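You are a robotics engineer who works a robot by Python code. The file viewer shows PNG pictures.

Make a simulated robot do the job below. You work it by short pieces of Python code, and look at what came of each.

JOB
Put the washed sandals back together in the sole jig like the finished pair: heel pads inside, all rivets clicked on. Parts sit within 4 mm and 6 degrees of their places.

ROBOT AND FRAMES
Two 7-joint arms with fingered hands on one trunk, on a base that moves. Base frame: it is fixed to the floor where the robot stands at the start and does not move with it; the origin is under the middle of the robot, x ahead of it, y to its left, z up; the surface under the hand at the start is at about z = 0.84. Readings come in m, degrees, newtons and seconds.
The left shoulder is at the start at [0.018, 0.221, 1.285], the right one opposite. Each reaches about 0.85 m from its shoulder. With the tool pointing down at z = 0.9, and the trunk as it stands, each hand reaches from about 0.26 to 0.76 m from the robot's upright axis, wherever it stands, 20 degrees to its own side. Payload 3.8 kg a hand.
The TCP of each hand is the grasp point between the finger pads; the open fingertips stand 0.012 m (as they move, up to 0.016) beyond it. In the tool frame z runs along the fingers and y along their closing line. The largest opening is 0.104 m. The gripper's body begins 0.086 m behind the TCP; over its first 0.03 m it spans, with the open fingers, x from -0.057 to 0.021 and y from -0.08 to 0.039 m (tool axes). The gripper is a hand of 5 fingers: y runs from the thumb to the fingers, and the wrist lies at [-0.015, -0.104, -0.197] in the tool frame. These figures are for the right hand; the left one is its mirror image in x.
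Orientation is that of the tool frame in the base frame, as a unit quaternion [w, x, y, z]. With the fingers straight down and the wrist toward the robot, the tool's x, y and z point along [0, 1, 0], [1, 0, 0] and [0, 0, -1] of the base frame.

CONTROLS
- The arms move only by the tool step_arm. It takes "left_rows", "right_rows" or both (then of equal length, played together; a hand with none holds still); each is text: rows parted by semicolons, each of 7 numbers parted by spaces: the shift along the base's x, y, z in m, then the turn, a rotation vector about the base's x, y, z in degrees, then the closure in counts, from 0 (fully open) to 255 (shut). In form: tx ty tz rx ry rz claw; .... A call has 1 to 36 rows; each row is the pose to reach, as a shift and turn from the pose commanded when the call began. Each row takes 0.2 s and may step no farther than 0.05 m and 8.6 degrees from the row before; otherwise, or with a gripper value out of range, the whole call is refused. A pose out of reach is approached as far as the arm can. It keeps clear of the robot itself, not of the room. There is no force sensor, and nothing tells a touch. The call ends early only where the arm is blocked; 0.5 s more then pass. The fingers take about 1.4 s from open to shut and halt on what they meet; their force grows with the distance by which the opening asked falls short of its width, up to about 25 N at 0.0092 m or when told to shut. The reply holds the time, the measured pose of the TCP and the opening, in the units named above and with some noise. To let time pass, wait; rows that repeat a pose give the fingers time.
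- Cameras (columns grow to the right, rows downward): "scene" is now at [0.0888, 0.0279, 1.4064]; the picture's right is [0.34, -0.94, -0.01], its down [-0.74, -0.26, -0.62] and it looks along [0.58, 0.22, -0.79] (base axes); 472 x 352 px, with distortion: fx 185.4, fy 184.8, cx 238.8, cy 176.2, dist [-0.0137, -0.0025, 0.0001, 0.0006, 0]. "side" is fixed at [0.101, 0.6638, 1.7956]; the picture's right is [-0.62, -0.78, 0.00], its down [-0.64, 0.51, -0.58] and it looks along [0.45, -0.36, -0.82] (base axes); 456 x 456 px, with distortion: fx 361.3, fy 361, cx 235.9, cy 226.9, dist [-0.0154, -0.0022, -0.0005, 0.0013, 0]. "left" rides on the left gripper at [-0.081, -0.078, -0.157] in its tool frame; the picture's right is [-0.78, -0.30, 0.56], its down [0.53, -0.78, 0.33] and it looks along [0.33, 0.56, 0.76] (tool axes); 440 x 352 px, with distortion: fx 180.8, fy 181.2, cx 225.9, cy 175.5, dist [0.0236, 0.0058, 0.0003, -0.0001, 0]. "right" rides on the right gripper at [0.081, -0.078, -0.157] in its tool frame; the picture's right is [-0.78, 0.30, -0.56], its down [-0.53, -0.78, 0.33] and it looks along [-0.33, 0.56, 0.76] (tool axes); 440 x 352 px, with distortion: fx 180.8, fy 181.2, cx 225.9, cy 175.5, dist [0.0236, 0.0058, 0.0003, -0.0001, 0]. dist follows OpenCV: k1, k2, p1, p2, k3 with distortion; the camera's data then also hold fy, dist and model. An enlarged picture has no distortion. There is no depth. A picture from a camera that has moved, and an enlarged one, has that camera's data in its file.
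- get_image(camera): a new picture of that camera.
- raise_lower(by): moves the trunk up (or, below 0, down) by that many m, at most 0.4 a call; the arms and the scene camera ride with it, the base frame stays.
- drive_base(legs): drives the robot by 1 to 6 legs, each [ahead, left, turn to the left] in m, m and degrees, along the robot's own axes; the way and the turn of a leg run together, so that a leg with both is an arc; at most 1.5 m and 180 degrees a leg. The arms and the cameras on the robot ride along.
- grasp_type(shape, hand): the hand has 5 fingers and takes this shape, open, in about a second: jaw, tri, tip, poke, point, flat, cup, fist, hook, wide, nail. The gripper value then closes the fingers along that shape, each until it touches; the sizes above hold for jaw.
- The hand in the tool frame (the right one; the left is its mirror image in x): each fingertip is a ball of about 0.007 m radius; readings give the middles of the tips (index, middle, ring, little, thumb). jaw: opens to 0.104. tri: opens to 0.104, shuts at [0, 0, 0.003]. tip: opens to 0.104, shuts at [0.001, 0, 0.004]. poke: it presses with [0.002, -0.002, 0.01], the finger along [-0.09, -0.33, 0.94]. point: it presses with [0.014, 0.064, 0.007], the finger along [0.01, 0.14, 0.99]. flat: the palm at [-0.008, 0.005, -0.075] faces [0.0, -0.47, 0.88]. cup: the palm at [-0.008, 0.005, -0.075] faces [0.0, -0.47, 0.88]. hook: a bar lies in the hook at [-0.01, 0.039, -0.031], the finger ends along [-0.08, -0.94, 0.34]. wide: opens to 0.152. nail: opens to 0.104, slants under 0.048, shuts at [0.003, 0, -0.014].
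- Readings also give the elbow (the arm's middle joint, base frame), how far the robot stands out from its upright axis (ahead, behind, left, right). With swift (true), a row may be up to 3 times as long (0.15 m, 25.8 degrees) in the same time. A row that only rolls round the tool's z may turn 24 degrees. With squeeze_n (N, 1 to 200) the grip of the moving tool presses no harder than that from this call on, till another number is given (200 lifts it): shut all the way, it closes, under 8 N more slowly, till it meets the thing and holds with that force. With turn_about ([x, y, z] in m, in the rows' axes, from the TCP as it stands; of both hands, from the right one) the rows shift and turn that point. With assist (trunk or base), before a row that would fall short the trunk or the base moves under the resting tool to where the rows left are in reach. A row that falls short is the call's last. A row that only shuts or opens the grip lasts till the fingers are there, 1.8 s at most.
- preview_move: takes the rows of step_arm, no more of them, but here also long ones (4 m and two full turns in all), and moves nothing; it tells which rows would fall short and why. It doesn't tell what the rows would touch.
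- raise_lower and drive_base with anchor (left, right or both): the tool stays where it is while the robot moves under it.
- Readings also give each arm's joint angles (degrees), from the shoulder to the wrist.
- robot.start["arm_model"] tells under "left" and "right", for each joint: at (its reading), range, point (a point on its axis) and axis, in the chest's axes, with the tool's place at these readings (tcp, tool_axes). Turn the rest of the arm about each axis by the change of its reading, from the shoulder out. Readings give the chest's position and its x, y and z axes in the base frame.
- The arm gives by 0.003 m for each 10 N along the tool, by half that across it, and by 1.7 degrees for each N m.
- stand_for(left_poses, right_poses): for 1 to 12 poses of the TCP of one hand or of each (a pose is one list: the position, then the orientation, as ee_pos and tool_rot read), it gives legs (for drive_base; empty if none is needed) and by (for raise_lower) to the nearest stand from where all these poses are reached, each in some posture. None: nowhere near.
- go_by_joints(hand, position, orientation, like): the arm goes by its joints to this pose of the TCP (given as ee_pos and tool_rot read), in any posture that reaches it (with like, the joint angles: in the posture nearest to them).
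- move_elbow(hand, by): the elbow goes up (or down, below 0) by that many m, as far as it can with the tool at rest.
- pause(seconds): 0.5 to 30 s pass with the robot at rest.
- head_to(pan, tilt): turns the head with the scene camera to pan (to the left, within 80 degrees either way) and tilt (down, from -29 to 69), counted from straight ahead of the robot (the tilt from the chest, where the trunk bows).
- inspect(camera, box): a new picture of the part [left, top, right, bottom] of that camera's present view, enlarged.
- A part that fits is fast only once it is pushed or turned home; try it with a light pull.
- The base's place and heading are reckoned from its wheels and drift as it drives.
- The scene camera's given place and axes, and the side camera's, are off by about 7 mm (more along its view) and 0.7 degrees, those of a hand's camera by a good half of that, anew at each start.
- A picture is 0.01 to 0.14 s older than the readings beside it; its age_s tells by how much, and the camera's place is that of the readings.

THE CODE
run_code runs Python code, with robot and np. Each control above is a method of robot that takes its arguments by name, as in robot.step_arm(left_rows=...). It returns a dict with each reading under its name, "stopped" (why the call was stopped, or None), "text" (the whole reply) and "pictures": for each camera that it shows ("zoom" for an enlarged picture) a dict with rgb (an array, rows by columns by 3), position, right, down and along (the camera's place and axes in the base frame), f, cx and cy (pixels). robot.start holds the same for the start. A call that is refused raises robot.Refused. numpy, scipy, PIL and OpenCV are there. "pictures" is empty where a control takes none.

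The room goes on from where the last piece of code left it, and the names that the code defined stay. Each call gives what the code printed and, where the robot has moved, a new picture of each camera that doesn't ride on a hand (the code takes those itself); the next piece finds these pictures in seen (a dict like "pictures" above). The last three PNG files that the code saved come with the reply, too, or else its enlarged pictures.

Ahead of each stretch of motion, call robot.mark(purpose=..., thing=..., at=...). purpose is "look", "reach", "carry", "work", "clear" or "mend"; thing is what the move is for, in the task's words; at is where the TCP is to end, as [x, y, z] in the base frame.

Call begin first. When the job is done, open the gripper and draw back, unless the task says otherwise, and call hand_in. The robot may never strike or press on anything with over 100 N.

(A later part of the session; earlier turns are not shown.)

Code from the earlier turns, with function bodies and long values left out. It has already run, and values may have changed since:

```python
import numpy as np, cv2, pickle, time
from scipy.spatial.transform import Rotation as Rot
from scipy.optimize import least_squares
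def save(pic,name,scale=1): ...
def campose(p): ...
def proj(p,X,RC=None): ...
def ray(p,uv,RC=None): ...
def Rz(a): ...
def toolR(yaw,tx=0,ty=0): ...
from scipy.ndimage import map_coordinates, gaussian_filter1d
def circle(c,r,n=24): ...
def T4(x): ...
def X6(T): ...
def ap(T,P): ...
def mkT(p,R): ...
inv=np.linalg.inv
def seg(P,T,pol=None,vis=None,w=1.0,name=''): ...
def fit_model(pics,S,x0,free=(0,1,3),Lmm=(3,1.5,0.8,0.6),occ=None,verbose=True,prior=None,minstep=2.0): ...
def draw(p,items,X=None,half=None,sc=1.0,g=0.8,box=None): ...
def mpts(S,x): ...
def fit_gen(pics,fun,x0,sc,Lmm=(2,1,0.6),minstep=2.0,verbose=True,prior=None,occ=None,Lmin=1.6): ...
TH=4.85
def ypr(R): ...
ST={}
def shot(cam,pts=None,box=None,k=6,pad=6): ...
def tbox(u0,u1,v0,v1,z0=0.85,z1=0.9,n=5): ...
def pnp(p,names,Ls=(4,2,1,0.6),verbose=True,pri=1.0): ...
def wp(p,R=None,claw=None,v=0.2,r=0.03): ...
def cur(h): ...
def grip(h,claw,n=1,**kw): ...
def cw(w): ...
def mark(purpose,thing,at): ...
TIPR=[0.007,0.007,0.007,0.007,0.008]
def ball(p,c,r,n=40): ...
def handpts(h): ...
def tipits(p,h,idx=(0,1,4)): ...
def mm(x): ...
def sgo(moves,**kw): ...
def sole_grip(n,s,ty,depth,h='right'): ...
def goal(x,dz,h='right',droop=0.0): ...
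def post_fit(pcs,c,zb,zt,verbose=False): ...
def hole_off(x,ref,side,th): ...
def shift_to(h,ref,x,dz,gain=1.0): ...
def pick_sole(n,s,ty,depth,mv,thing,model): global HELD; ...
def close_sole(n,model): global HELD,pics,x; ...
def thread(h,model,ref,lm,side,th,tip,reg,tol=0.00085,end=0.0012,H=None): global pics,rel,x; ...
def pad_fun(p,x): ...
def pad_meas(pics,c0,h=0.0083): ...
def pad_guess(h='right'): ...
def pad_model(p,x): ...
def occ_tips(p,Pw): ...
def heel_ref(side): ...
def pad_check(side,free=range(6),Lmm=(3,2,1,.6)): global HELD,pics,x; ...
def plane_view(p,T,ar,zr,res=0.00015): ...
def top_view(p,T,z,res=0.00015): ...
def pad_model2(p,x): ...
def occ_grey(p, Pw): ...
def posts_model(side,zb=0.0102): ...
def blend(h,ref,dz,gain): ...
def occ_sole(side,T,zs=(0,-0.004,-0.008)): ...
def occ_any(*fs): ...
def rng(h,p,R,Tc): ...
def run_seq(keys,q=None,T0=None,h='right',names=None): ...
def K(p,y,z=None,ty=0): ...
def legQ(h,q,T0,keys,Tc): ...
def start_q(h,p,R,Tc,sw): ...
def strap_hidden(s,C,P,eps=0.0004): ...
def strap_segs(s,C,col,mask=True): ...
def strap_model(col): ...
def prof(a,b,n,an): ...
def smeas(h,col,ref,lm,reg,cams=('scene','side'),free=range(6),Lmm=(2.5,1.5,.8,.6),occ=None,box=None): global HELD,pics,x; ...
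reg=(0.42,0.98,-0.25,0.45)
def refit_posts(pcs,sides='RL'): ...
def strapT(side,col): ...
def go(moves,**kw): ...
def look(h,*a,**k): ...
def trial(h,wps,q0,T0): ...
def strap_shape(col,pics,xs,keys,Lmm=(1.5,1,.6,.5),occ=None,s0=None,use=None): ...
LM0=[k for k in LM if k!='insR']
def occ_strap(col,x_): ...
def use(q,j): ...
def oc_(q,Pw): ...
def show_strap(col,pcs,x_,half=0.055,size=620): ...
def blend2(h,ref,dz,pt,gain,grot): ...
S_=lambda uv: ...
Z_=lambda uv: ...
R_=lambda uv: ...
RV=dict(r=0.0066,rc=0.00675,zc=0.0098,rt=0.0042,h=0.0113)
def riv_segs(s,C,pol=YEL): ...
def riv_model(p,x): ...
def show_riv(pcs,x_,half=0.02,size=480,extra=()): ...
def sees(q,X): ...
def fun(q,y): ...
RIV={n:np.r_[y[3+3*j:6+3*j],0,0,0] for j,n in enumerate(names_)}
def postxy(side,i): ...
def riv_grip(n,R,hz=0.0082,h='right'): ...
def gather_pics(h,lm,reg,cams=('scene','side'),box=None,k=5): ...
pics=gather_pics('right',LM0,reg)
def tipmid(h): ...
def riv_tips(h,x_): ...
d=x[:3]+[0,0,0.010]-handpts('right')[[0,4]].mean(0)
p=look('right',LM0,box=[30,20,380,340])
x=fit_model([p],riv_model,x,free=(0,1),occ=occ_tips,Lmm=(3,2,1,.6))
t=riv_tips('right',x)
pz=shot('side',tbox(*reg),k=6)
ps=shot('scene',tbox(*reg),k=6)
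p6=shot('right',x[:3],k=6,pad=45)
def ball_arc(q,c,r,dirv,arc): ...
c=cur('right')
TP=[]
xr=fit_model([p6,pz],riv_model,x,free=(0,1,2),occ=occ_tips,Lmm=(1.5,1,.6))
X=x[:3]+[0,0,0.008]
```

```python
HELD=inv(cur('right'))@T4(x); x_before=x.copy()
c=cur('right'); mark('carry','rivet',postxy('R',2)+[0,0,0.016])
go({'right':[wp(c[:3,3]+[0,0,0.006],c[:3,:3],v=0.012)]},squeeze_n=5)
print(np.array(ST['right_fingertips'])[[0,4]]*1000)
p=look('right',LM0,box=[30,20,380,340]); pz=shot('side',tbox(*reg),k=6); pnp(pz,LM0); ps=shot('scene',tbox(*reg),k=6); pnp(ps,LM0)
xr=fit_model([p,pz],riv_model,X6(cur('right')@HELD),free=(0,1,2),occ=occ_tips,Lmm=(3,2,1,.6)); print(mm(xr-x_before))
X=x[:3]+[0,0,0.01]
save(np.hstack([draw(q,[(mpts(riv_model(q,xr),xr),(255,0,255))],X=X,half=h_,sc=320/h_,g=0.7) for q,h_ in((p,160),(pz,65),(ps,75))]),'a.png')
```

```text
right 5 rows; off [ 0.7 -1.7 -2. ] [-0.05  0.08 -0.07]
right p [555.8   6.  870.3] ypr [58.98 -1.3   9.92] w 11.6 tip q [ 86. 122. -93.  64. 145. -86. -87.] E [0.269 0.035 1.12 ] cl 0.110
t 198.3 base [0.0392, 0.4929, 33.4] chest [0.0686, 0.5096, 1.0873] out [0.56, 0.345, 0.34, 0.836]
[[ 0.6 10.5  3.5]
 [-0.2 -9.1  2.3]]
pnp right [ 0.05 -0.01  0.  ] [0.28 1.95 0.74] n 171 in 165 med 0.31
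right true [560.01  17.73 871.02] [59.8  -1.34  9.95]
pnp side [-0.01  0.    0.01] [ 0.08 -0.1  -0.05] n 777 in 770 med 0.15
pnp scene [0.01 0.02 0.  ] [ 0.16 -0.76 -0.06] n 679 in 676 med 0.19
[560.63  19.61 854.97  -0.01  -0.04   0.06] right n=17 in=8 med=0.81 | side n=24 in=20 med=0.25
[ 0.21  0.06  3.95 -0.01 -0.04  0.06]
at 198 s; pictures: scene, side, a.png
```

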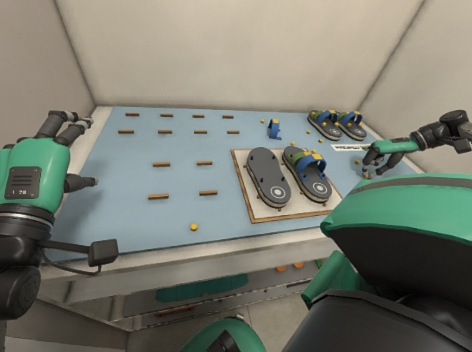

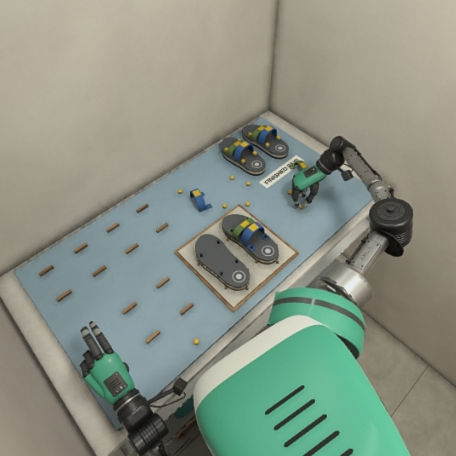

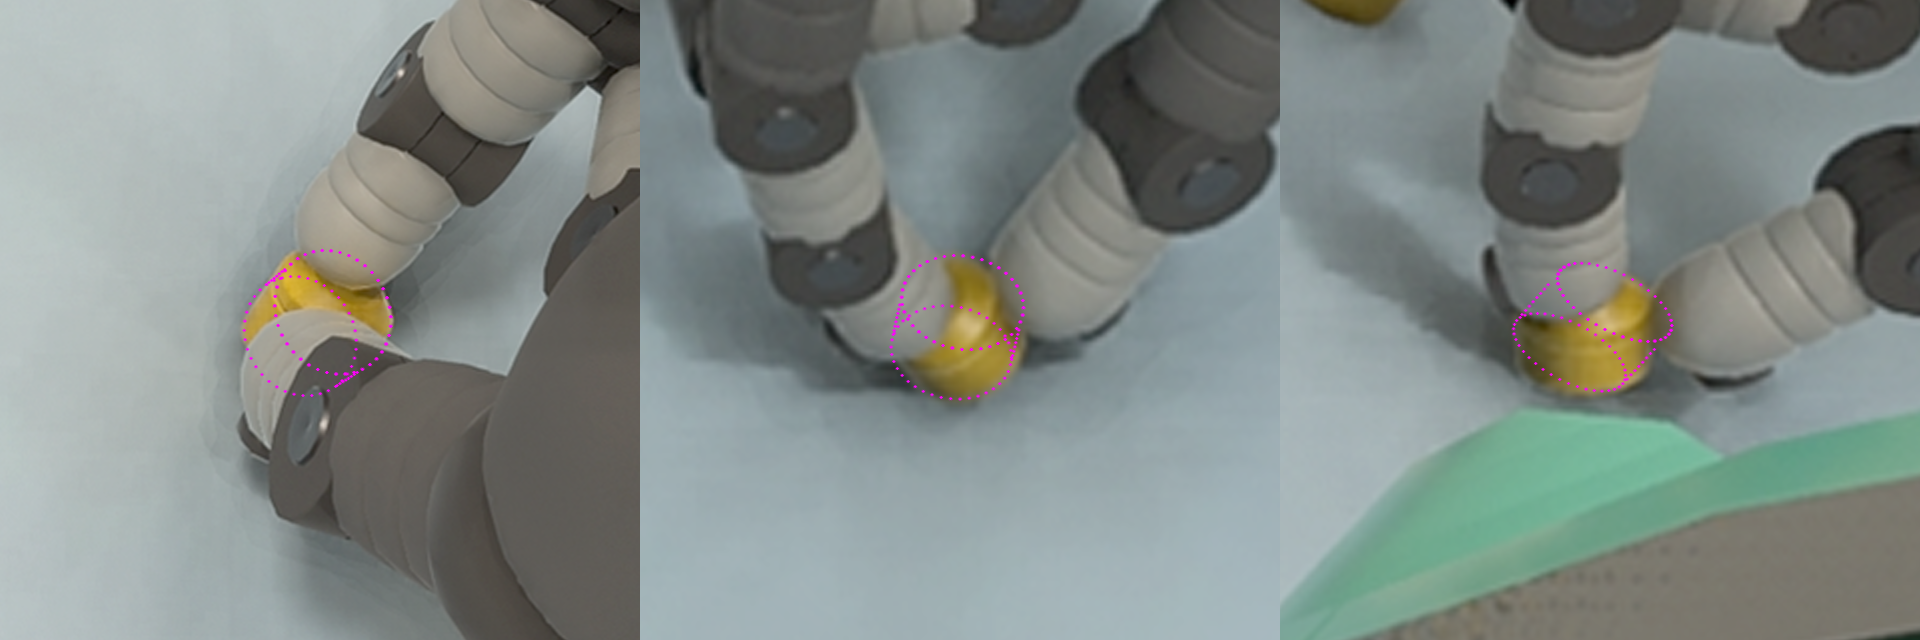

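```python
p6=shot('right',x[:3],k=6,pad=45); p6['Rc'],p6['Cc']=p['Rc'],p['Cc']
def ymask(q):
    a=q['rgb'].astype(np.float32); return np.clip(((a[...,0]-a[...,2])/(a[...,0]+a[...,2]+10)-0.2)/0.2,0,1)
def riv_sdf(P):
    r=np.hypot(P[...,0],P[...,1]); z=P[...,2]
    return np.maximum.reduce([r-RV['r'],-z,z-RV['h'],((r-RV['rc'])*(RV['h']-RV['zc'])+(z-RV['zc'])*(RV['rc']-RV['rt']))/np.hypot(RV['h']-RV['zc'],RV['rc']-RV['rt'])])
def riv_fit_mask(pcs,T0,balls,free=6,half=0.013,n=56,pri=None,verbose=True):
    """fit the rivet's pose to the yellow pixels; fingertip capsules hide it"""
    c0=ap(T0,[0,0,0.0055]); D=[]
    for q in pcs:
        h_=half*q['f']/((c0-q['Cc'])@q['Rc'][:,2])*1.15; u=proj(q,c0); g=np.linspace(-h_,h_,n); uv=np.stack(np.meshgrid(u[0]+g,u[1]+g),-1).reshape(-1,2)
        ym=map_coordinates(cv2.GaussianBlur(ymask(q),(0,0),0.6),[uv[:,1],uv[:,0]],order=1); C,d=ray(q,uv); L=(c0-C)@d.T
        hid=np.zeros(len(uv),bool)
        for b,r in balls(q):
            s=d@(b-C); hid|=(((b-C)@(b-C)-s*s)<r*r)&(s<L+0.006)
        k=~hid|(ym>0.5); P=C+d[k,None]*(L[k,None]+np.linspace(-0.011,0.011,45))[...,None]
        D.append((P,ym[k],half*2.3/n))
    def pose(y): return mkT(c0+y[:3],Rot.from_rotvec([y[3],y[4],0]).as_matrix()@T0[:3,:3])@mkT([0,0,-0.0055],np.eye(3))
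    def res(y,w):
        y=np.r_[y,np.zeros(5-len(y))]; Ti=inv(pose(y)); r=[]
        for P,ym,px in D: r.append(1/(1+np.exp(np.clip(riv_sdf(ap(Ti,P)).min(1)/w,-30,30)))-ym)
        r.append(y/(np.array(pri) if pri is not None else np.array([.01,.01,.01,2,2])))
        return np.concatenate(r)
    y=np.zeros(5 if free>3 else 3)
    for w in(0.0006,0.0002): s=least_squares(res,y,args=(w,),x_scale=[1e-3,1e-3,1e-3,.1,.1][:len(y)],loss='soft_l1',f_scale=0.3,diff_step=None,max_nfev=25); y=s.x
    T=pose(np.r_[y,np.zeros(5-len(y))])
    if verbose: print('rivet foot',(T[:3,3]*1000).round(2),'axis',T[:3,2].round(3),'tilt %.1f'%np.degrees(np.arccos(T[2,2])),'cost %.1f'%s.cost)
    return T,s.cost
def finger_balls(h):
    c=cur(h); t=np.array(ST[h+'_fingertips']); B=[]
    for i,sg,sl,r in((0,1,30,.0072),(4,-1,48,.008)):
        d=np.array([0,sg*np.sin(np.radians(sl)),-np.cos(np.radians(sl))])
        for k in np.arange(0,0.026,0.003): B.append((ap(c,t[i]+d*k),r+(0.003 if k>0.012 else 0.0004)))
    return lambda q:B
c=cur('right'); best=None
for a0 in(15,35,55):
    Rr=Rot.from_rotvec(np.cross([0,0,1],c[:3,1])*np.radians(a0)).as_matrix(); T0=mkT(xr[:3]+[0,0,0.0055],Rr)@mkT([0,0,-0.0055],np.eye(3))
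    T_,co=riv_fit_mask([p6,pz,ps],T0,finger_balls('right'))
    if best is None or co<best[1]: best=(T_,co)
Tr=best[0]; E=ap(Tr,circle([0,0,0],0.00674,36)[0]); print('lowest edge over mat',(E[:,2].min()-0.85102)*1000,'tips',(handpts('right')[[0,4],2]-0.85102)*1000,'axis in tool',c[:3,:3].T@Tr[:3,2])
def wire(T): return [(ap(T,np.vstack([circle([0,0,0],0.00674,30)[0],circle([0,0,0.0091],0.00679,30)[0],circle([0,0,0.0112],0.0042,16)[0]])),(255,0,255))]
save(np.hstack([draw(q,wire(Tr),X=X,half=h_,sc=320/h_,g=0.7) for q,h_ in((p6,160),(pz,55),(ps,65))]),'a.png')
```

```text
rivet foot [560.37  17.38 855.07] axis [0.134 0.471 0.872] tilt 29.3 cost 14.8
rivet foot [559.69  17.39 855.38] axis [0.264 0.488 0.832] tilt 33.7 cost 16.1
rivet foot [559.71  17.4  855.4 ] axis [0.259 0.491 0.832] tilt 33.7 cost 16.1
lowest edge over mat 0.7674909147862286 tips [16.9004 17.4891] axis in tool [ 0.2685  0.4942 -0.8269]
at 198 s; pictures: a.png
```

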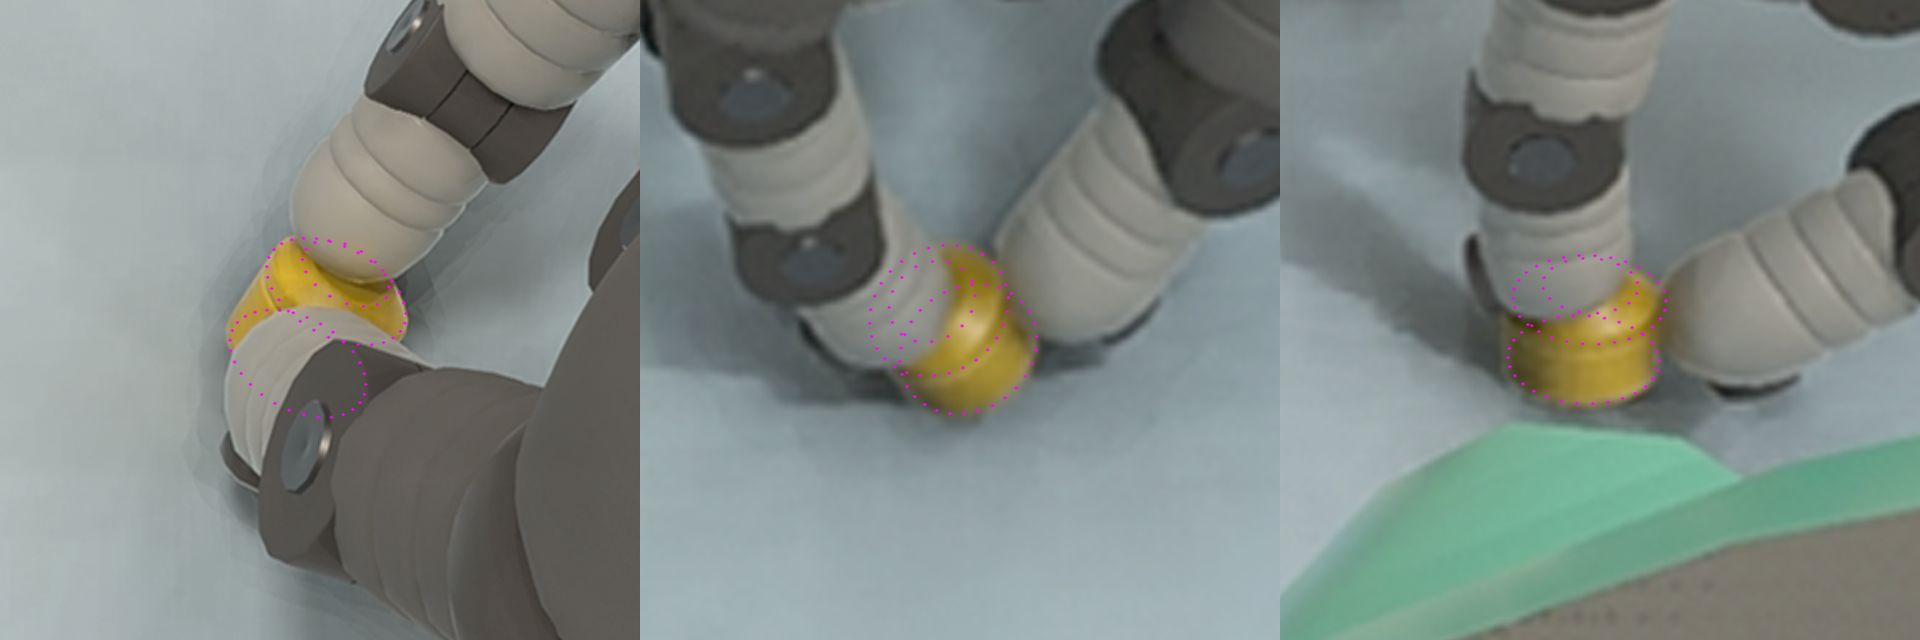

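```python
c=cur('right'); TP=[]
for i,sg in((0,-1),(4,1)):
    dirv=c[:3,:3]@np.array([0,sg*0.6,0.8]); c0=handpts('right')[i]
    yy=fit_gen([p6,pz,ps],lambda q,y:[ball_arc(q,y[:3],y[3],dirv,(-95,95))],np.r_[c0,TIPR[i]],[1e-3]*4,Lmm=(1.5,1,.6),minstep=1.0,prior=[.003,.003,.003,.0003])
    l=ap(inv(Tr),yy[:3]); TP.append(yy)
    print(i,'tool',(ap(inv(c),yy[:3])*1000).round(1),'height',((yy[2]-0.85102)*1000).round(1),'in rivet frame r %.1f z %.1f'%(np.hypot(*l[:2])*1000,l[2]*1000))
# the fingers seen square on, in the plane of the pinch
Tp=mkT(np.r_[c[:2,3],0.85102],np.stack([np.cross(c[:3,1]*[1,1,0],[0,0,1]),c[:3,1]*[1,1,0],[0,0,1]],1))
save(np.hstack([plane_view(q,Tp,(-0.04,0.04),(-0.003,0.055),res=0.0001) for q in(ps,pz)]),'a.png')
```

```text
[563.81  27.78 867.35   6.64] right 22/30 0.27 | side 30/30 0.19 | scene 26/30 0.47
0 tool [ 1.1 10.5  4.2] height 16.3 in rivet frame r 3.6 z 16.1
[555.05  10.91 868.27   7.89] right 13/29 0.74 | side 21/30 0.50 | scene 19/30 0.48
4 tool [ 0.4 -8.5  2.7] height 17.3 in rivet frame r 13.6 z 7.8
at 198 s; pictures: a.png
```

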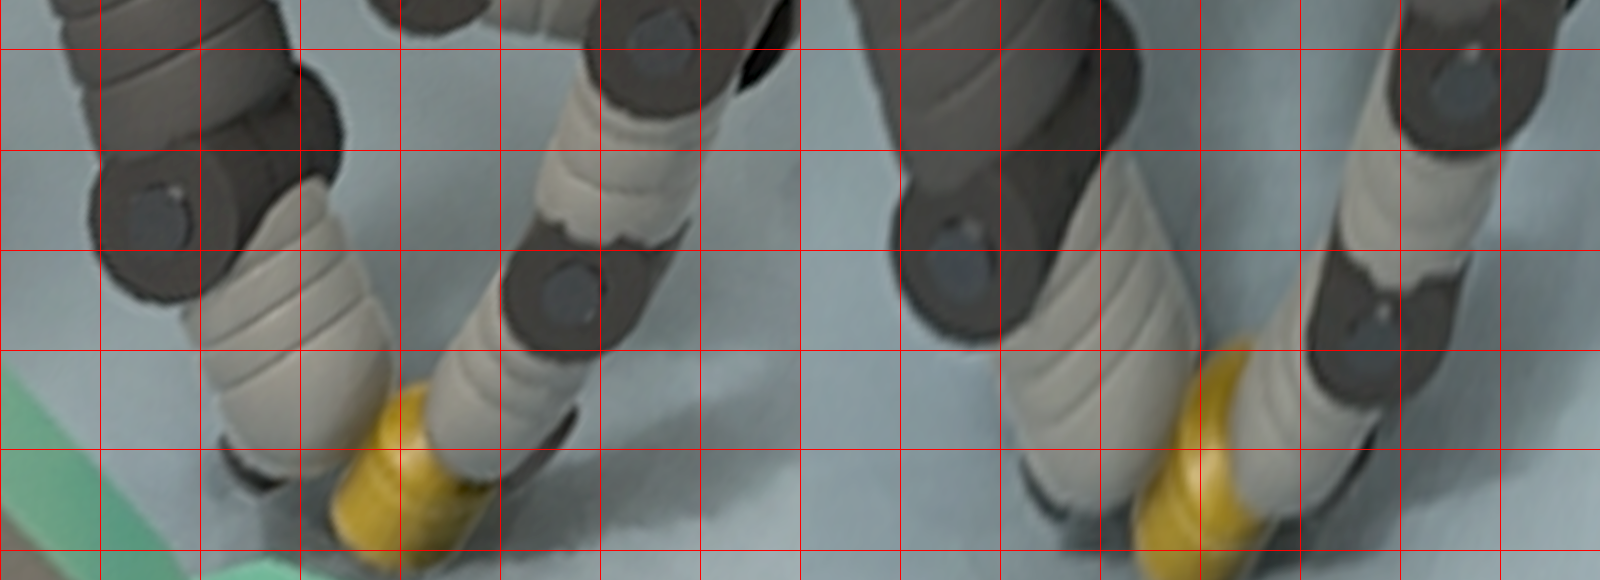

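```python
E=ap(Tr,circle([0,0,0],0.00674,72)[0]); piv=E[np.argmin(E[:,2])]; ax=np.cross(Tr[:3,2],[0,0,1]); ax/=np.linalg.norm(ax)
c=cur('right'); HELD=inv(c)@Tr
def about(T,piv,ax,deg): return mkT(piv,Rot.from_rotvec(ax*np.radians(deg)).as_matrix())@mkT(-piv,np.eye(3))@T
Ts=[about(c,piv,ax,a_) for a_ in(6,12,18)]
print(ypr(Ts[-1][:3,:3]),(ap(Ts[-1],np.array(ST['right_fingertips']))[[0,4],2]-0.85102)*1000)
mark('mend','rivet',Ts[-1][:3,3])
sgo({'right':[wp(T_[:3,3],T_[:3,:3],v=0.006,r=0.0003) for T_ in Ts]})
p=look('right',LM0,box=[30,20,380,340]); pz=shot('side',tbox(*reg),k=6); pnp(pz,LM0); ps=shot('scene',tbox(*reg),k=6); pnp(ps,LM0)
Tr2,_=riv_fit_mask([p,pz],cur('right')@HELD,finger_balls('right'))
E=ap(Tr2,circle([0,0,0],0.00674,36)[0]); print('lowest edge over mat',(E[:,2].min()-0.85102)*1000,'tips',(handpts('right')[[0,4],2]-0.85102)*1000)
save(np.hstack([draw(q,wire(Tr2),X=X,half=h_,sc=320/h_,g=0.7) for q,h_ in((p,160),(pz,55),(ps,65))]),'a.png')
```

```text
[ 61.2857 -18.9406  14.0725] [17.6246 12.2356]
sim right 8 rows q [ 100.  114. -107.   43.  159. -101.  -96.] sw 96 cl min 0.063 end 0.063 jm min 5 end 5 d 0.599
right 8 rows; off [-0.4  1.8  0.2] [0.07 0.12 0.03]
right p [553.8   2.4 867.7] ypr [ 60.48 -18.9   14.19] w 9.9 tip q [ 111.  115. -106.   42.  148. -103.  -92.] E [0.295 0.038 1.057] cl 0.064
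t 200.3 base [0.0392, 0.4929, 33.4] chest [0.068, 0.5101, 1.0902] out [0.56, 0.345, 0.34, 0.869]
pnp right [-0.03 -0.01  0.06] [0.45 1.19 0.75] n 349 in 343 med 0.16
right true [558.21  13.06 868.39] [ 61.22 -18.88  14.24]
pnp side [-0.01  0.    0.01] [ 0.1  -0.07 -0.02] n 795 in 786 med 0.15
pnp scene [0.01 0.02 0.01] [ 0.19 -0.76 -0.02] n 705 in 701 med 0.19
rivet foot [560.53  15.87 853.8 ] axis [-0.049  0.374  0.926] tilt 22.2 cost 11.1
lowest edge over mat 0.23445517838760477 tips [18.1192 13.3453]
at 200 s; pictures: scene, side, a.png
```

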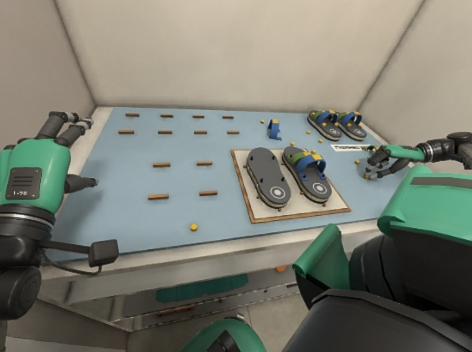

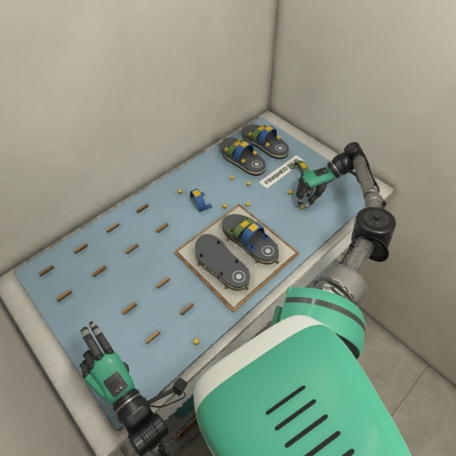

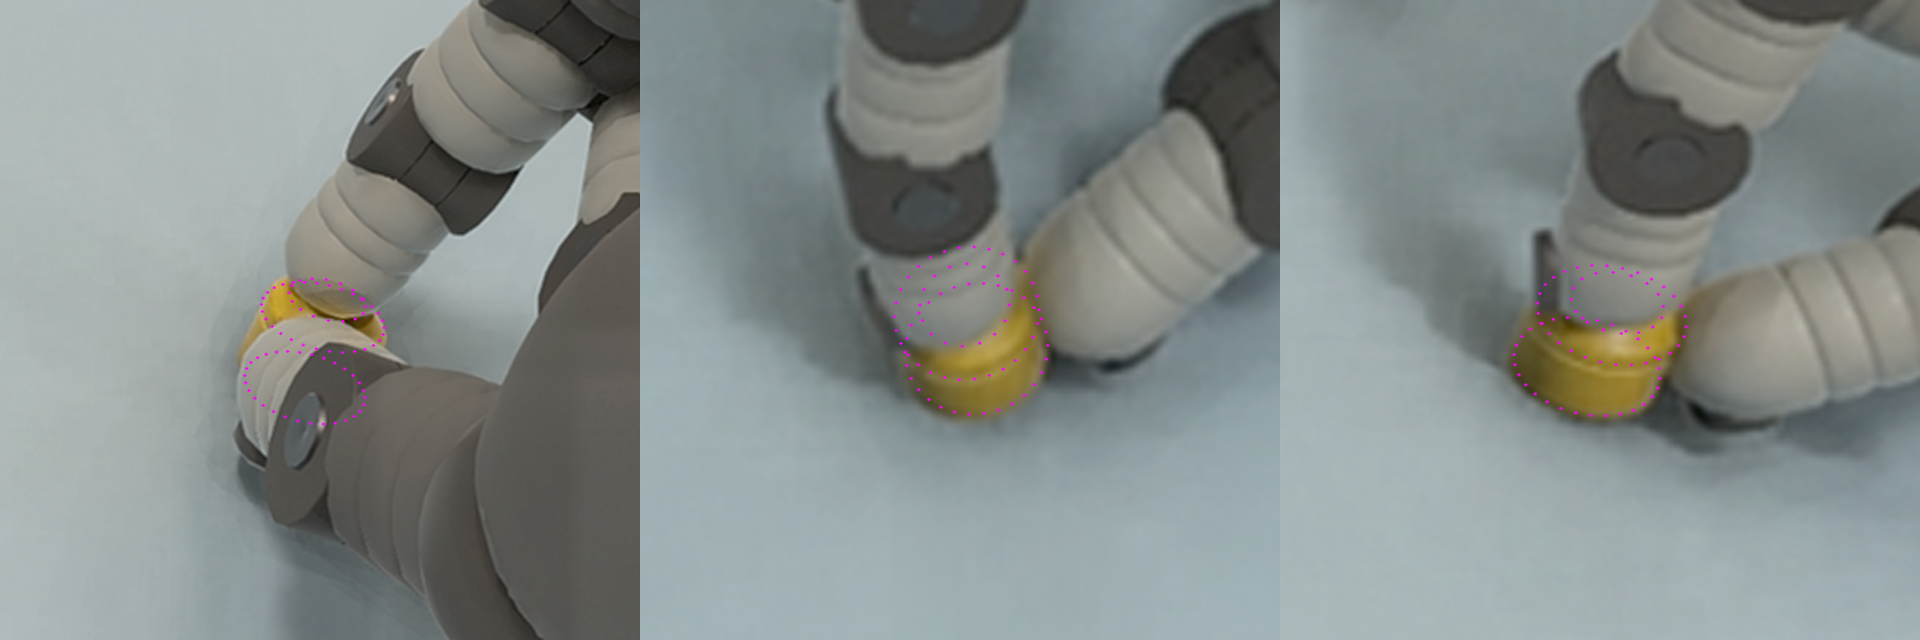

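```python
c=cur('right'); e=c[:3,1]*[1,1,0]; e/=np.linalg.norm(e)
mark('mend','rivet',c[:3,3]+[0,0,0.006])
go({'right':[wp(c[:3,3]-e*0.004+[0,0,0.006],c[:3,:3],claw=cw(0.028),v=0.015)]},hold=1)
p=look('right',LM0,box=[30,20,380,340]); pz=shot('side',tbox(*reg),k=6); pnp(pz,LM0); ps=shot('scene',tbox(*reg),k=6); pnp(ps,LM0)
Tr3,_=riv_fit_mask([p,pz,ps],T4(x_before),finger_balls('right'),half=0.016)
save(np.hstack([draw(q,wire(Tr3),X=X,half=h_,sc=320/h_,g=0.7) for q,h_ in((p,220),(pz,80),(ps,90))]),'a.png')
```

```text
right 6 rows; off [ 0.3 -0.5  0.5] [-0.02  0.12 -0.09]
right p [552.   -1.5 874.2] ypr [ 60.36 -18.83  14.29] w 28.5 tip q [ 110.  115. -105.   41.  147. -104.  -92.] E [0.298 0.036 1.061] cl 0.063
t 202.1 base [0.0391, 0.4929, 33.4] chest [0.0682, 0.51, 1.0902] out [0.56, 0.345, 0.34, 0.871]
pnp right [-0.05 -0.04 -0.05] [ 0.34  1.17 -0.16] n 350 in 343 med 0.21
right true [556.29   9.07 873.92] [ 61.18 -18.76  14.26]
pnp side [-0.01  0.    0.01] [ 0.1  -0.07 -0.02] n 795 in 788 med 0.15
pnp scene [0.02 0.02 0.01] [ 0.09 -0.84 -0.01] n 712 in 709 med 0.20
rivet foot [559.54  17.45 851.56] axis [ 0.005 -0.01   1.   ] tilt 0.7 cost 11.5
at 202 s; pictures: scene, side, a.png
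```

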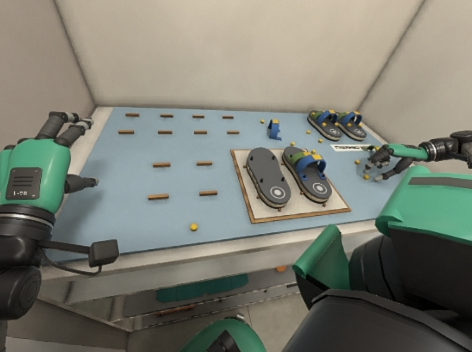

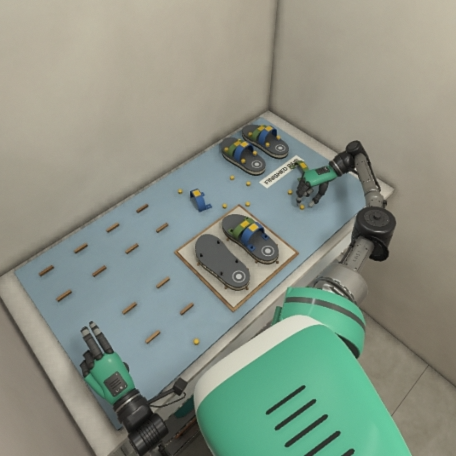

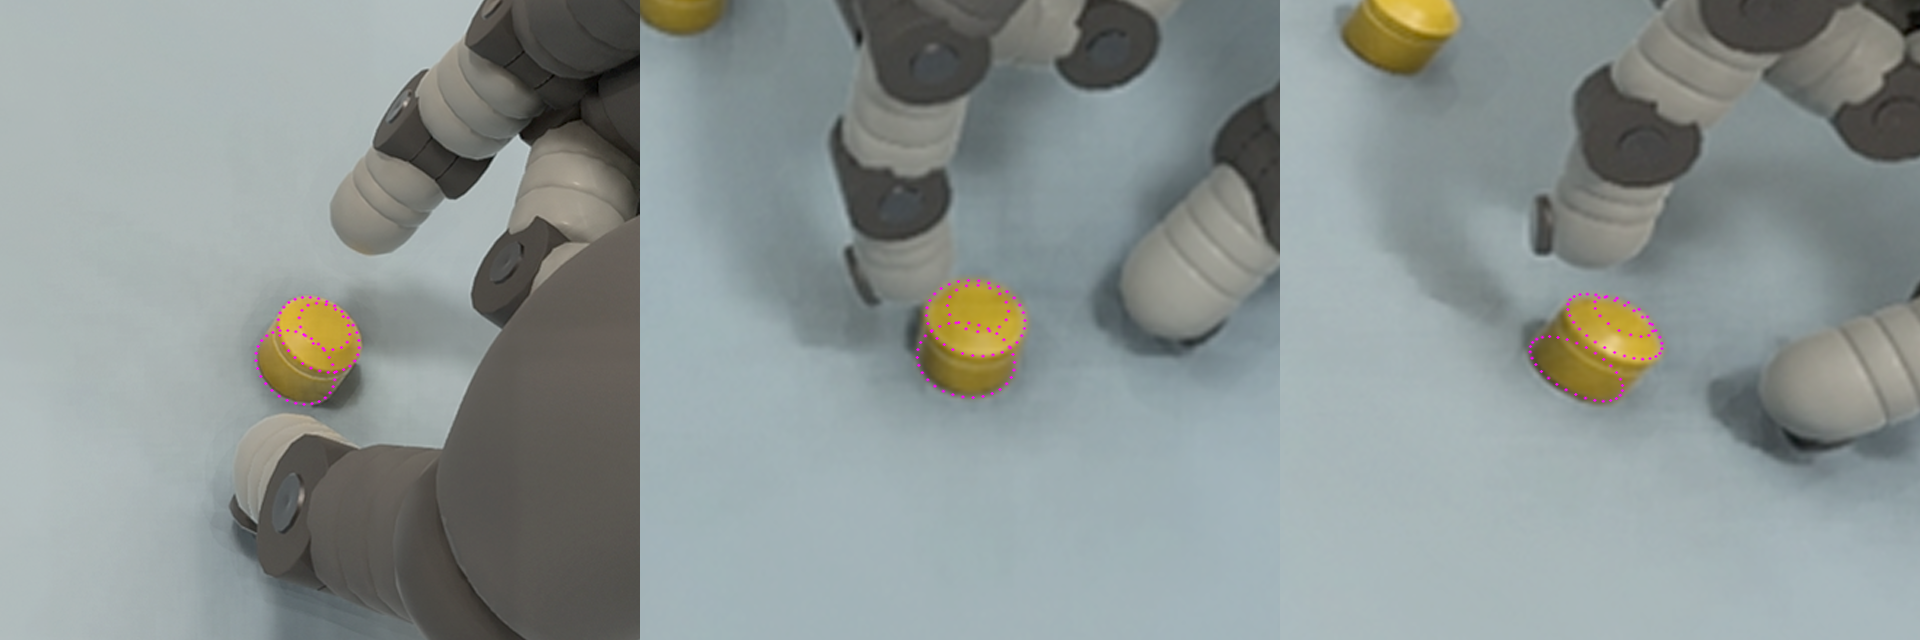

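```python
x=fit_model([p,pz,ps],riv_model,np.r_[Tr3[:2,3],0.85102,0,0,0],free=(0,1),occ=occ_tips,Lmm=(1.5,1,.6)); RIV['r2']=x.copy()
Rg=toolR(TH+58,0,3); g=x[:3]+[0,0,0.0124]-Rg@[0.0005,0,0]-(Rg@[0,0,0.0035])*[1,1,0]
mark('reach','rivet',g)
sgo({'right':[wp(g+[0,0,0.016],Rg,claw=cw(0.023),v=0.05,r=0.003),wp(g+[0,0,0.010],Rg,v=0.03)]})
p=look('right',LM0,box=[30,20,380,340]); x=fit_model([p],riv_model,x,free=(0,1),occ=occ_tips,Lmm=(2,1,.6)); t=riv_tips('right',x)
save(draw(p,tipits(p,'right',(0,4))+[(mpts(riv_model(p,x),x),(255,0,255))],X=x[:3]+[0,0,0.01],half=200,sc=2),'a.png')
```

```text
[559.62  17.33 851.02   0.     0.     0.  ] right n=71 in=10 med=1.61 | side n=62 in=56 med=0.40 | scene n=59 in=57 med=0.25
sim right 6 rows q [ 97. 126. -92.  71. 132. -85. -87.] sw 84 cl min 0.072 end 0.128 jm min 12 end 21 d 0.540
right 6 rows; off [-1.5  1.2 -1.4] [ 0.2  -0.01 -0.03]
right p [554.5   7.5 872.3] ypr [62.   -0.25  3.1 ] w 21.4 tip q [ 98. 126. -92.  71. 132. -86. -86.] E [0.241 0.036 1.091] cl 0.121
t 203.6 base [0.0392, 0.4929, 33.4] chest [0.0683, 0.5099, 1.0902] out [0.56, 0.345, 0.34, 0.819]
pnp right [-0.07  0.03  0.08] [0.63 0.44 1.41] n 190 in 188 med 0.34
right true [559.13  17.32 873.67] [62.68 -0.23  3.1 ]
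[559.48  17.54 851.02   0.     0.     0.  ] right n=52 in=48 med=0.30
tips from rivet (across, along pinch, up) [[2.1, 19.1, 19.1], [0.2, -19.4, 19.5]]
at 204 s; pictures: scene, side, a.png
```

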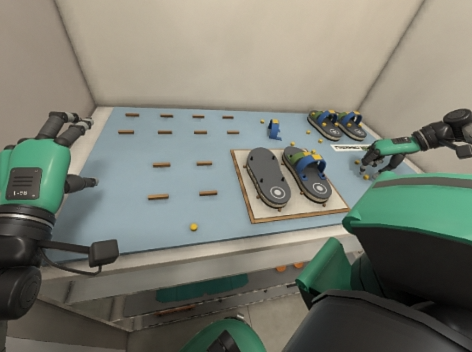

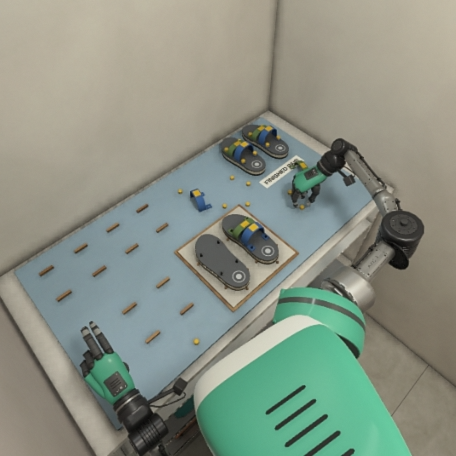

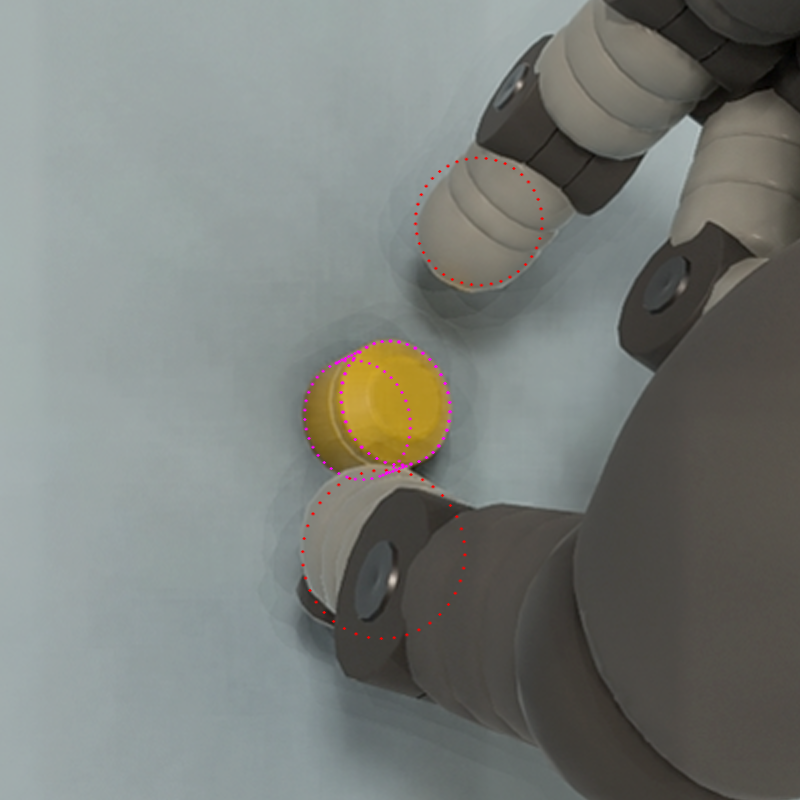

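```python
def nom_tips(h):
    t=np.array(ST[h+'_fingertips'])[[0,4]]; sx=1 if h=='right' else -1
    return np.array([[sx*.0009,t[0,1],.0042],[sx*.0005,t[1,1],.0027]])
def riv_tips(h,x_):
    c=cur(h); e=c[:3,1].copy(); e[2]=0; e/=np.linalg.norm(e); B=np.stack([np.cross([0,0,1],e),e,[0,0,1]],1)
    t=(ap(c,nom_tips(h))-x_[:3])@B; print('tips from rivet (across, along pinch, up)',(t*1000).round(1).tolist()); return t,B
t,B=riv_tips('right',x); c=cur('right')
d=B@np.array([-t[:,0].mean()*0.8,-(t[:,1].mean()-0.0005)*0.8,0.0085-t[1,2]])
go({'right':[wp(c[:3,3]+d,Rg,v=0.025)]})
p=look('right',LM0,box=[30,20,380,340]); x=fit_model([p],riv_model,x,free=(0,1),occ=occ_tips,Lmm=(2,1,.6)); t,B=riv_tips('right',x); print(np.array(ST['right_fingertips'])[[0,4]]*1000)
save(draw(p,tipits(p,'right',(0,4))+[(mpts(riv_model(p,x),x),(255,0,255))],X=x[:3]+[0,0,0.01],half=200,sc=2),'a.png')
```

```text
tips from rivet (across, along pinch, up) [[1.3, 19.1, 18.6], [0.9, -19.4, 19.9]]
right 5 rows; off [ 0.3 -0.8  2.7] [-0.15  0.07  0.39]
right p [555.8   6.8 863.6] ypr [62.55  0.15  2.99] w 21.5 tip q [ 99. 126. -93.  70. 132. -85. -87.] E [0.244 0.034 1.091] cl 0.119
t 204.8 base [0.0391, 0.4929, 33.4] chest [0.0678, 0.5104, 1.0902] out [0.56, 0.345, 0.34, 0.82]
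pnp right [0.01 0.09 0.1 ] [0.69 0.93 0.58] n 166 in 159 med 0.34
right true [560.65  17.32 864.28] [63.24  0.07  2.98]
[559.7   17.47 851.02   0.     0.     0.  ] right n=68 in=49 med=0.53
tips from rivet (across, along pinch, up) [[0.2, 18.2, 9.1], [-0.3, -18.8, 10.6]]
[[  0.9  17.9   3.8]
 [ -0.2 -19.1   3.1]]
at 205 s; pictures: scene, side, a.png
```

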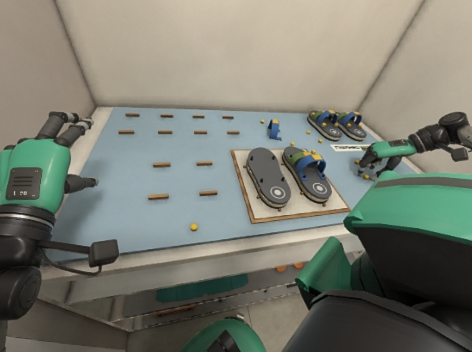

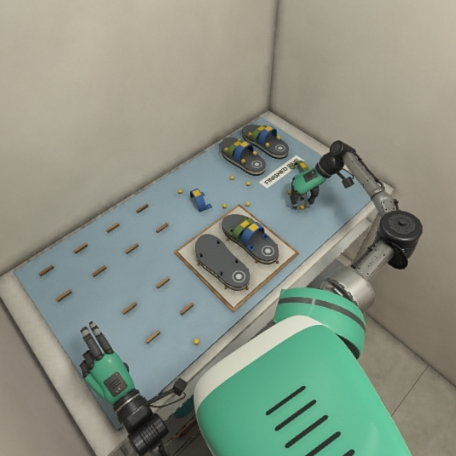

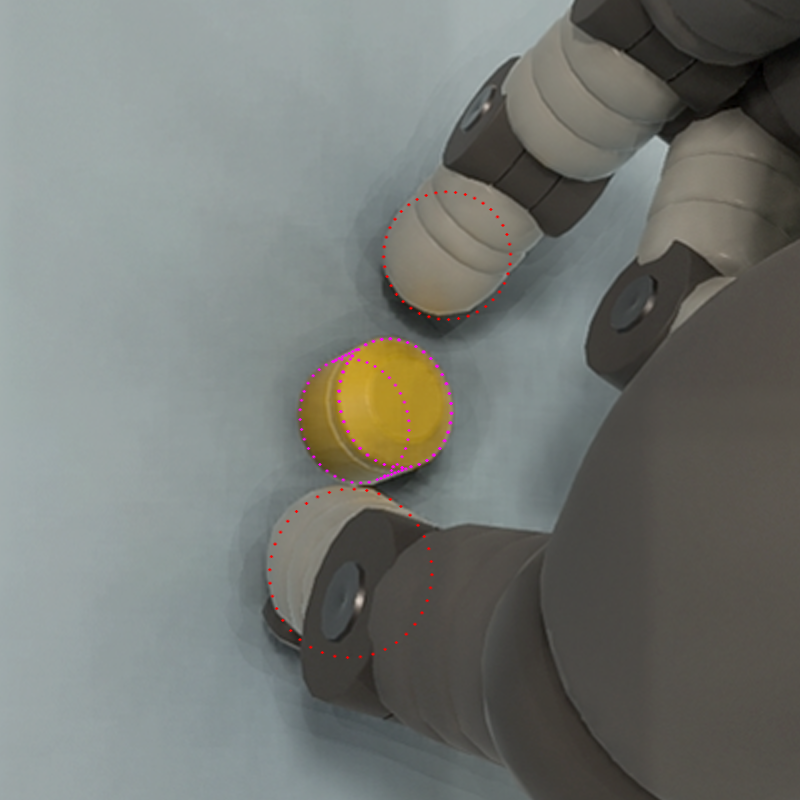

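```python
grip('right',255,squeeze_n=4)
def tips3d(h,pcs):
    c=cur(h); out=[]
    for i,sg,c0 in zip((0,4),(-1,1),ap(c,nom_tips(h))):
        dirv=c[:3,:3]@np.array([0,sg*0.55,0.83]); r=0.0067 if i==0 else 0.0078
        out.append(fit_gen(pcs,lambda q,y:[ball_arc(q,y[:3],r,dirv,(-90,90))],c0,[1e-3]*3,Lmm=(1.5,1,.6),minstep=1.0,prior=[.001]*3,verbose=False))
    print('tips in tool',(ap(inv(c),np.array(out))*1000).round(1).tolist()); return np.array(out)
def riv_look(h,T0,lm,cams=('scene','side'),free=6,reg=reg,show=True,half=0.02,extra=()):
    global pics
    pics=gather_pics(h,lm,reg,cams); T0=cur(h)@HELD if T0 is None else T0
    T,_=riv_fit_mask(pics,T0,finger_balls(h),free=free)
    X=ap(T,[0,0,0.006])
    if show: save(np.hstack([cv2.resize(draw(q,wire(T)+list(extra),X=X,half=half*q['f']/np.linalg.norm(q['Cc']-X),sc=300/(half*q['f']/np.linalg.norm(q['Cc']-X)),g=0.7),(600,600)) for q in pics]),'a.png')
    return T
Tr=riv_look('right',T4(x),LM0)
tp=tips3d('right',[pics[0],pics[2]]); print('tips in rivet frame',(ap(inv(Tr),tp)*1000).round(1).tolist(),'heights',((tp[:,2]-0.85102)*1000).round(1))
```

```text
right w 5.8 [[-0.9, 14.5, 4.6], [-9.0, -3.8, -46.8], [-25.1, -6.5, -54.6], [-37.0, -8.7, -60.0], [-0.6, -11.9, 3.7]]
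pnp right [-0.06  0.05  0.02] [1.14 0.71 0.45] n 171 in 166 med 0.35
right true [560.93  18.44 865.03] [63.26 -0.09  2.92]
pnp scene [0.02 0.02 0.01] [ 0.1  -0.8  -0.02] n 689 in 685 med 0.19
pnp side [-0.01  0.    0.01] [ 0.1  -0.08 -0.02] n 790 in 781 med 0.15
rivet foot [560.98  20.13 852.04] axis [-0.122  0.015  0.992] tilt 7.1 cost 15.3
tips in tool [[0.4, 14.7, 5.4], [0.9, -12.5, 3.0]]
tips in rivet frame [[6.9, 11.6, 7.0], [-5.3, -12.5, 10.6]] heights [ 8.6 11.1]
at 206 s; pictures: scene, side, a.png
```

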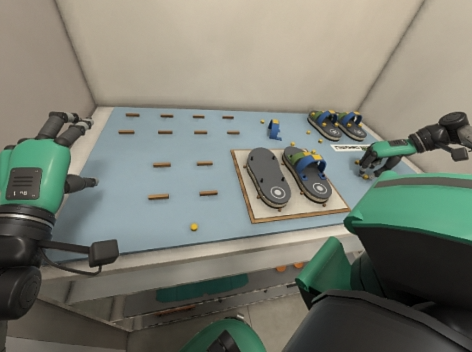

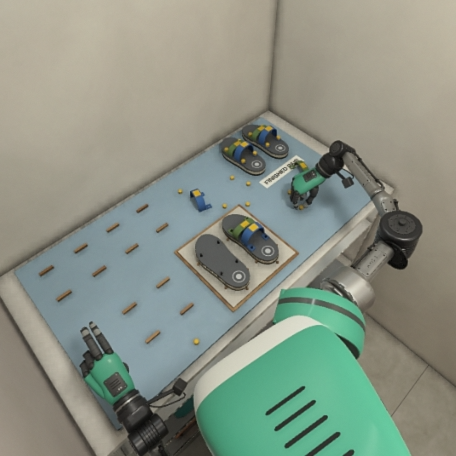

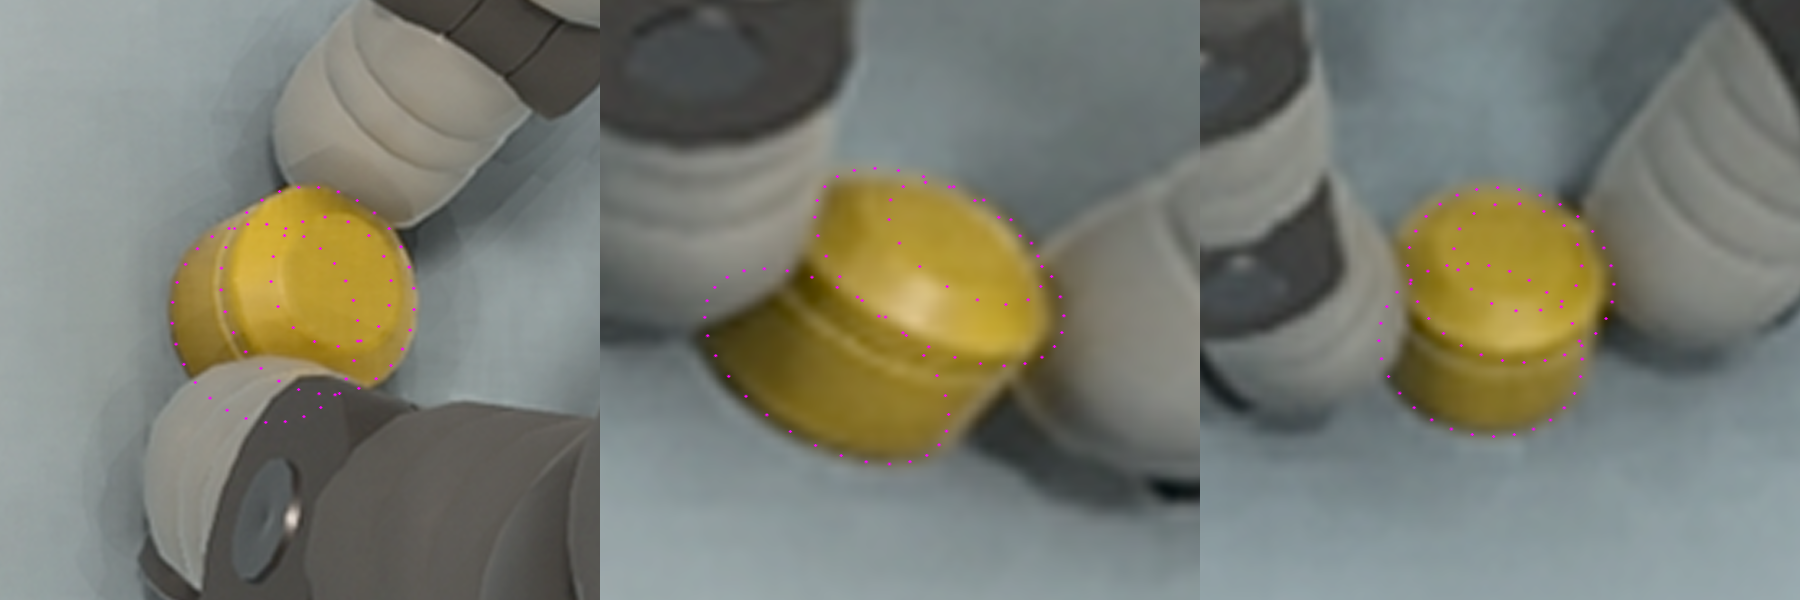

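```python
def occ_balls(B):
    def f(q,Pw):
        C=campose(q)[1]; d=Pw-C; L=np.linalg.norm(d,axis=1); d=d/L[:,None]; m=np.zeros(len(Pw),bool)
        for b,r in B: s=d@(b-C); m|=(((b-C)@(b-C)-s*s)<r*r)&(s<L+0.002)
        return m
    return f
def riv_fit(h,pcs,x0,free=(0,1,2,4,5),occ=None,Lmm=(2,1.2,.8,.5),prior=(.003,.003,.003,1,6,6)):
    oc=occ_balls(finger_balls(h)(None)); oc=occ_any(oc,occ) if occ else oc
    return fit_model(pcs,riv_model,x0,free=free,occ=oc,Lmm=Lmm,prior=list(prior))
def riv_show(pcs,x_,half=0.018,extra=()): save(show_riv(pcs,x_,half,600,extra),'a.png')
x=riv_fit('right',pics,np.r_[Tr[:2,3],0.85102,0,0,0]); HELD=inv(cur('right'))@T4(x)
c=cur('right'); mark('carry','rivet',postxy('R',2)+[0,0,0.014])
go({'right':[wp(c[:3,3]+[0,0,0.010],c[:3,:3],v=0.02)]},squeeze_n=4)
pics=gather_pics('right',LM0,reg); x0=X6(cur('right')@HELD)
x=riv_fit('right',pics,x0,Lmm=(3,2,1.2,.8,.5)); print('in hand change',mm(x-x0)); riv_show(pics,x)
tp=tips3d('right',pics); print('tips in rivet frame',(ap(inv(T4(x)),tp)*1000).round(1).tolist())
```

```text
[561.03  20.32 851.28   0.    -0.34  -0.91] right n=47 in=28 med=0.40 | scene n=43 in=38 med=0.17 | side n=51 in=49 med=0.41
right 5 rows; off [ 1.5 -2.7 -4.3] [-0.27  0.19 -0.14]
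right p [557.2   5.7 870.2] ypr [62.39  0.23  3.01] w 2.8 tip q [ 98. 126. -92.  70. 132. -86. -87.] E [0.241 0.03  1.09 ] cl 0.120
t 206.9 base [0.0391, 0.4929, 33.4] chest [0.0679, 0.5098, 1.09] out [0.56, 0.345, 0.34, 0.821]
pnp right [ 0.06  0.06 -0.02] [-0.17  0.36  1.6 ] n 186 in 183 med 0.30
right true [561.11  15.78 871.99] [63.21  0.16  2.98]
pnp scene [0.02 0.01 0.01] [ 0.12 -0.91  0.01] n 689 in 686 med 0.19
pnp side [-0.01  0.    0.01] [ 0.09 -0.1  -0.03] n 780 in 772 med 0.16
[561.3   17.03 857.56  -0.04  -1.91  -0.41] right n=36 in=27 med=0.42 | scene n=37 in=37 med=0.33 | side n=42 in=29 med=0.60
in hand change [ 0.13 -0.58 -0.66  0.   -1.37  0.34]
tips in tool [[0.5, 12.7, 5.9], [0.8, -11.9, 2.9]]
tips in rivet frame [[4.8, 10.1, 8.8], [-6.3, -11.8, 11.2]]
at 207 s; pictures: scene, side, a.png
```

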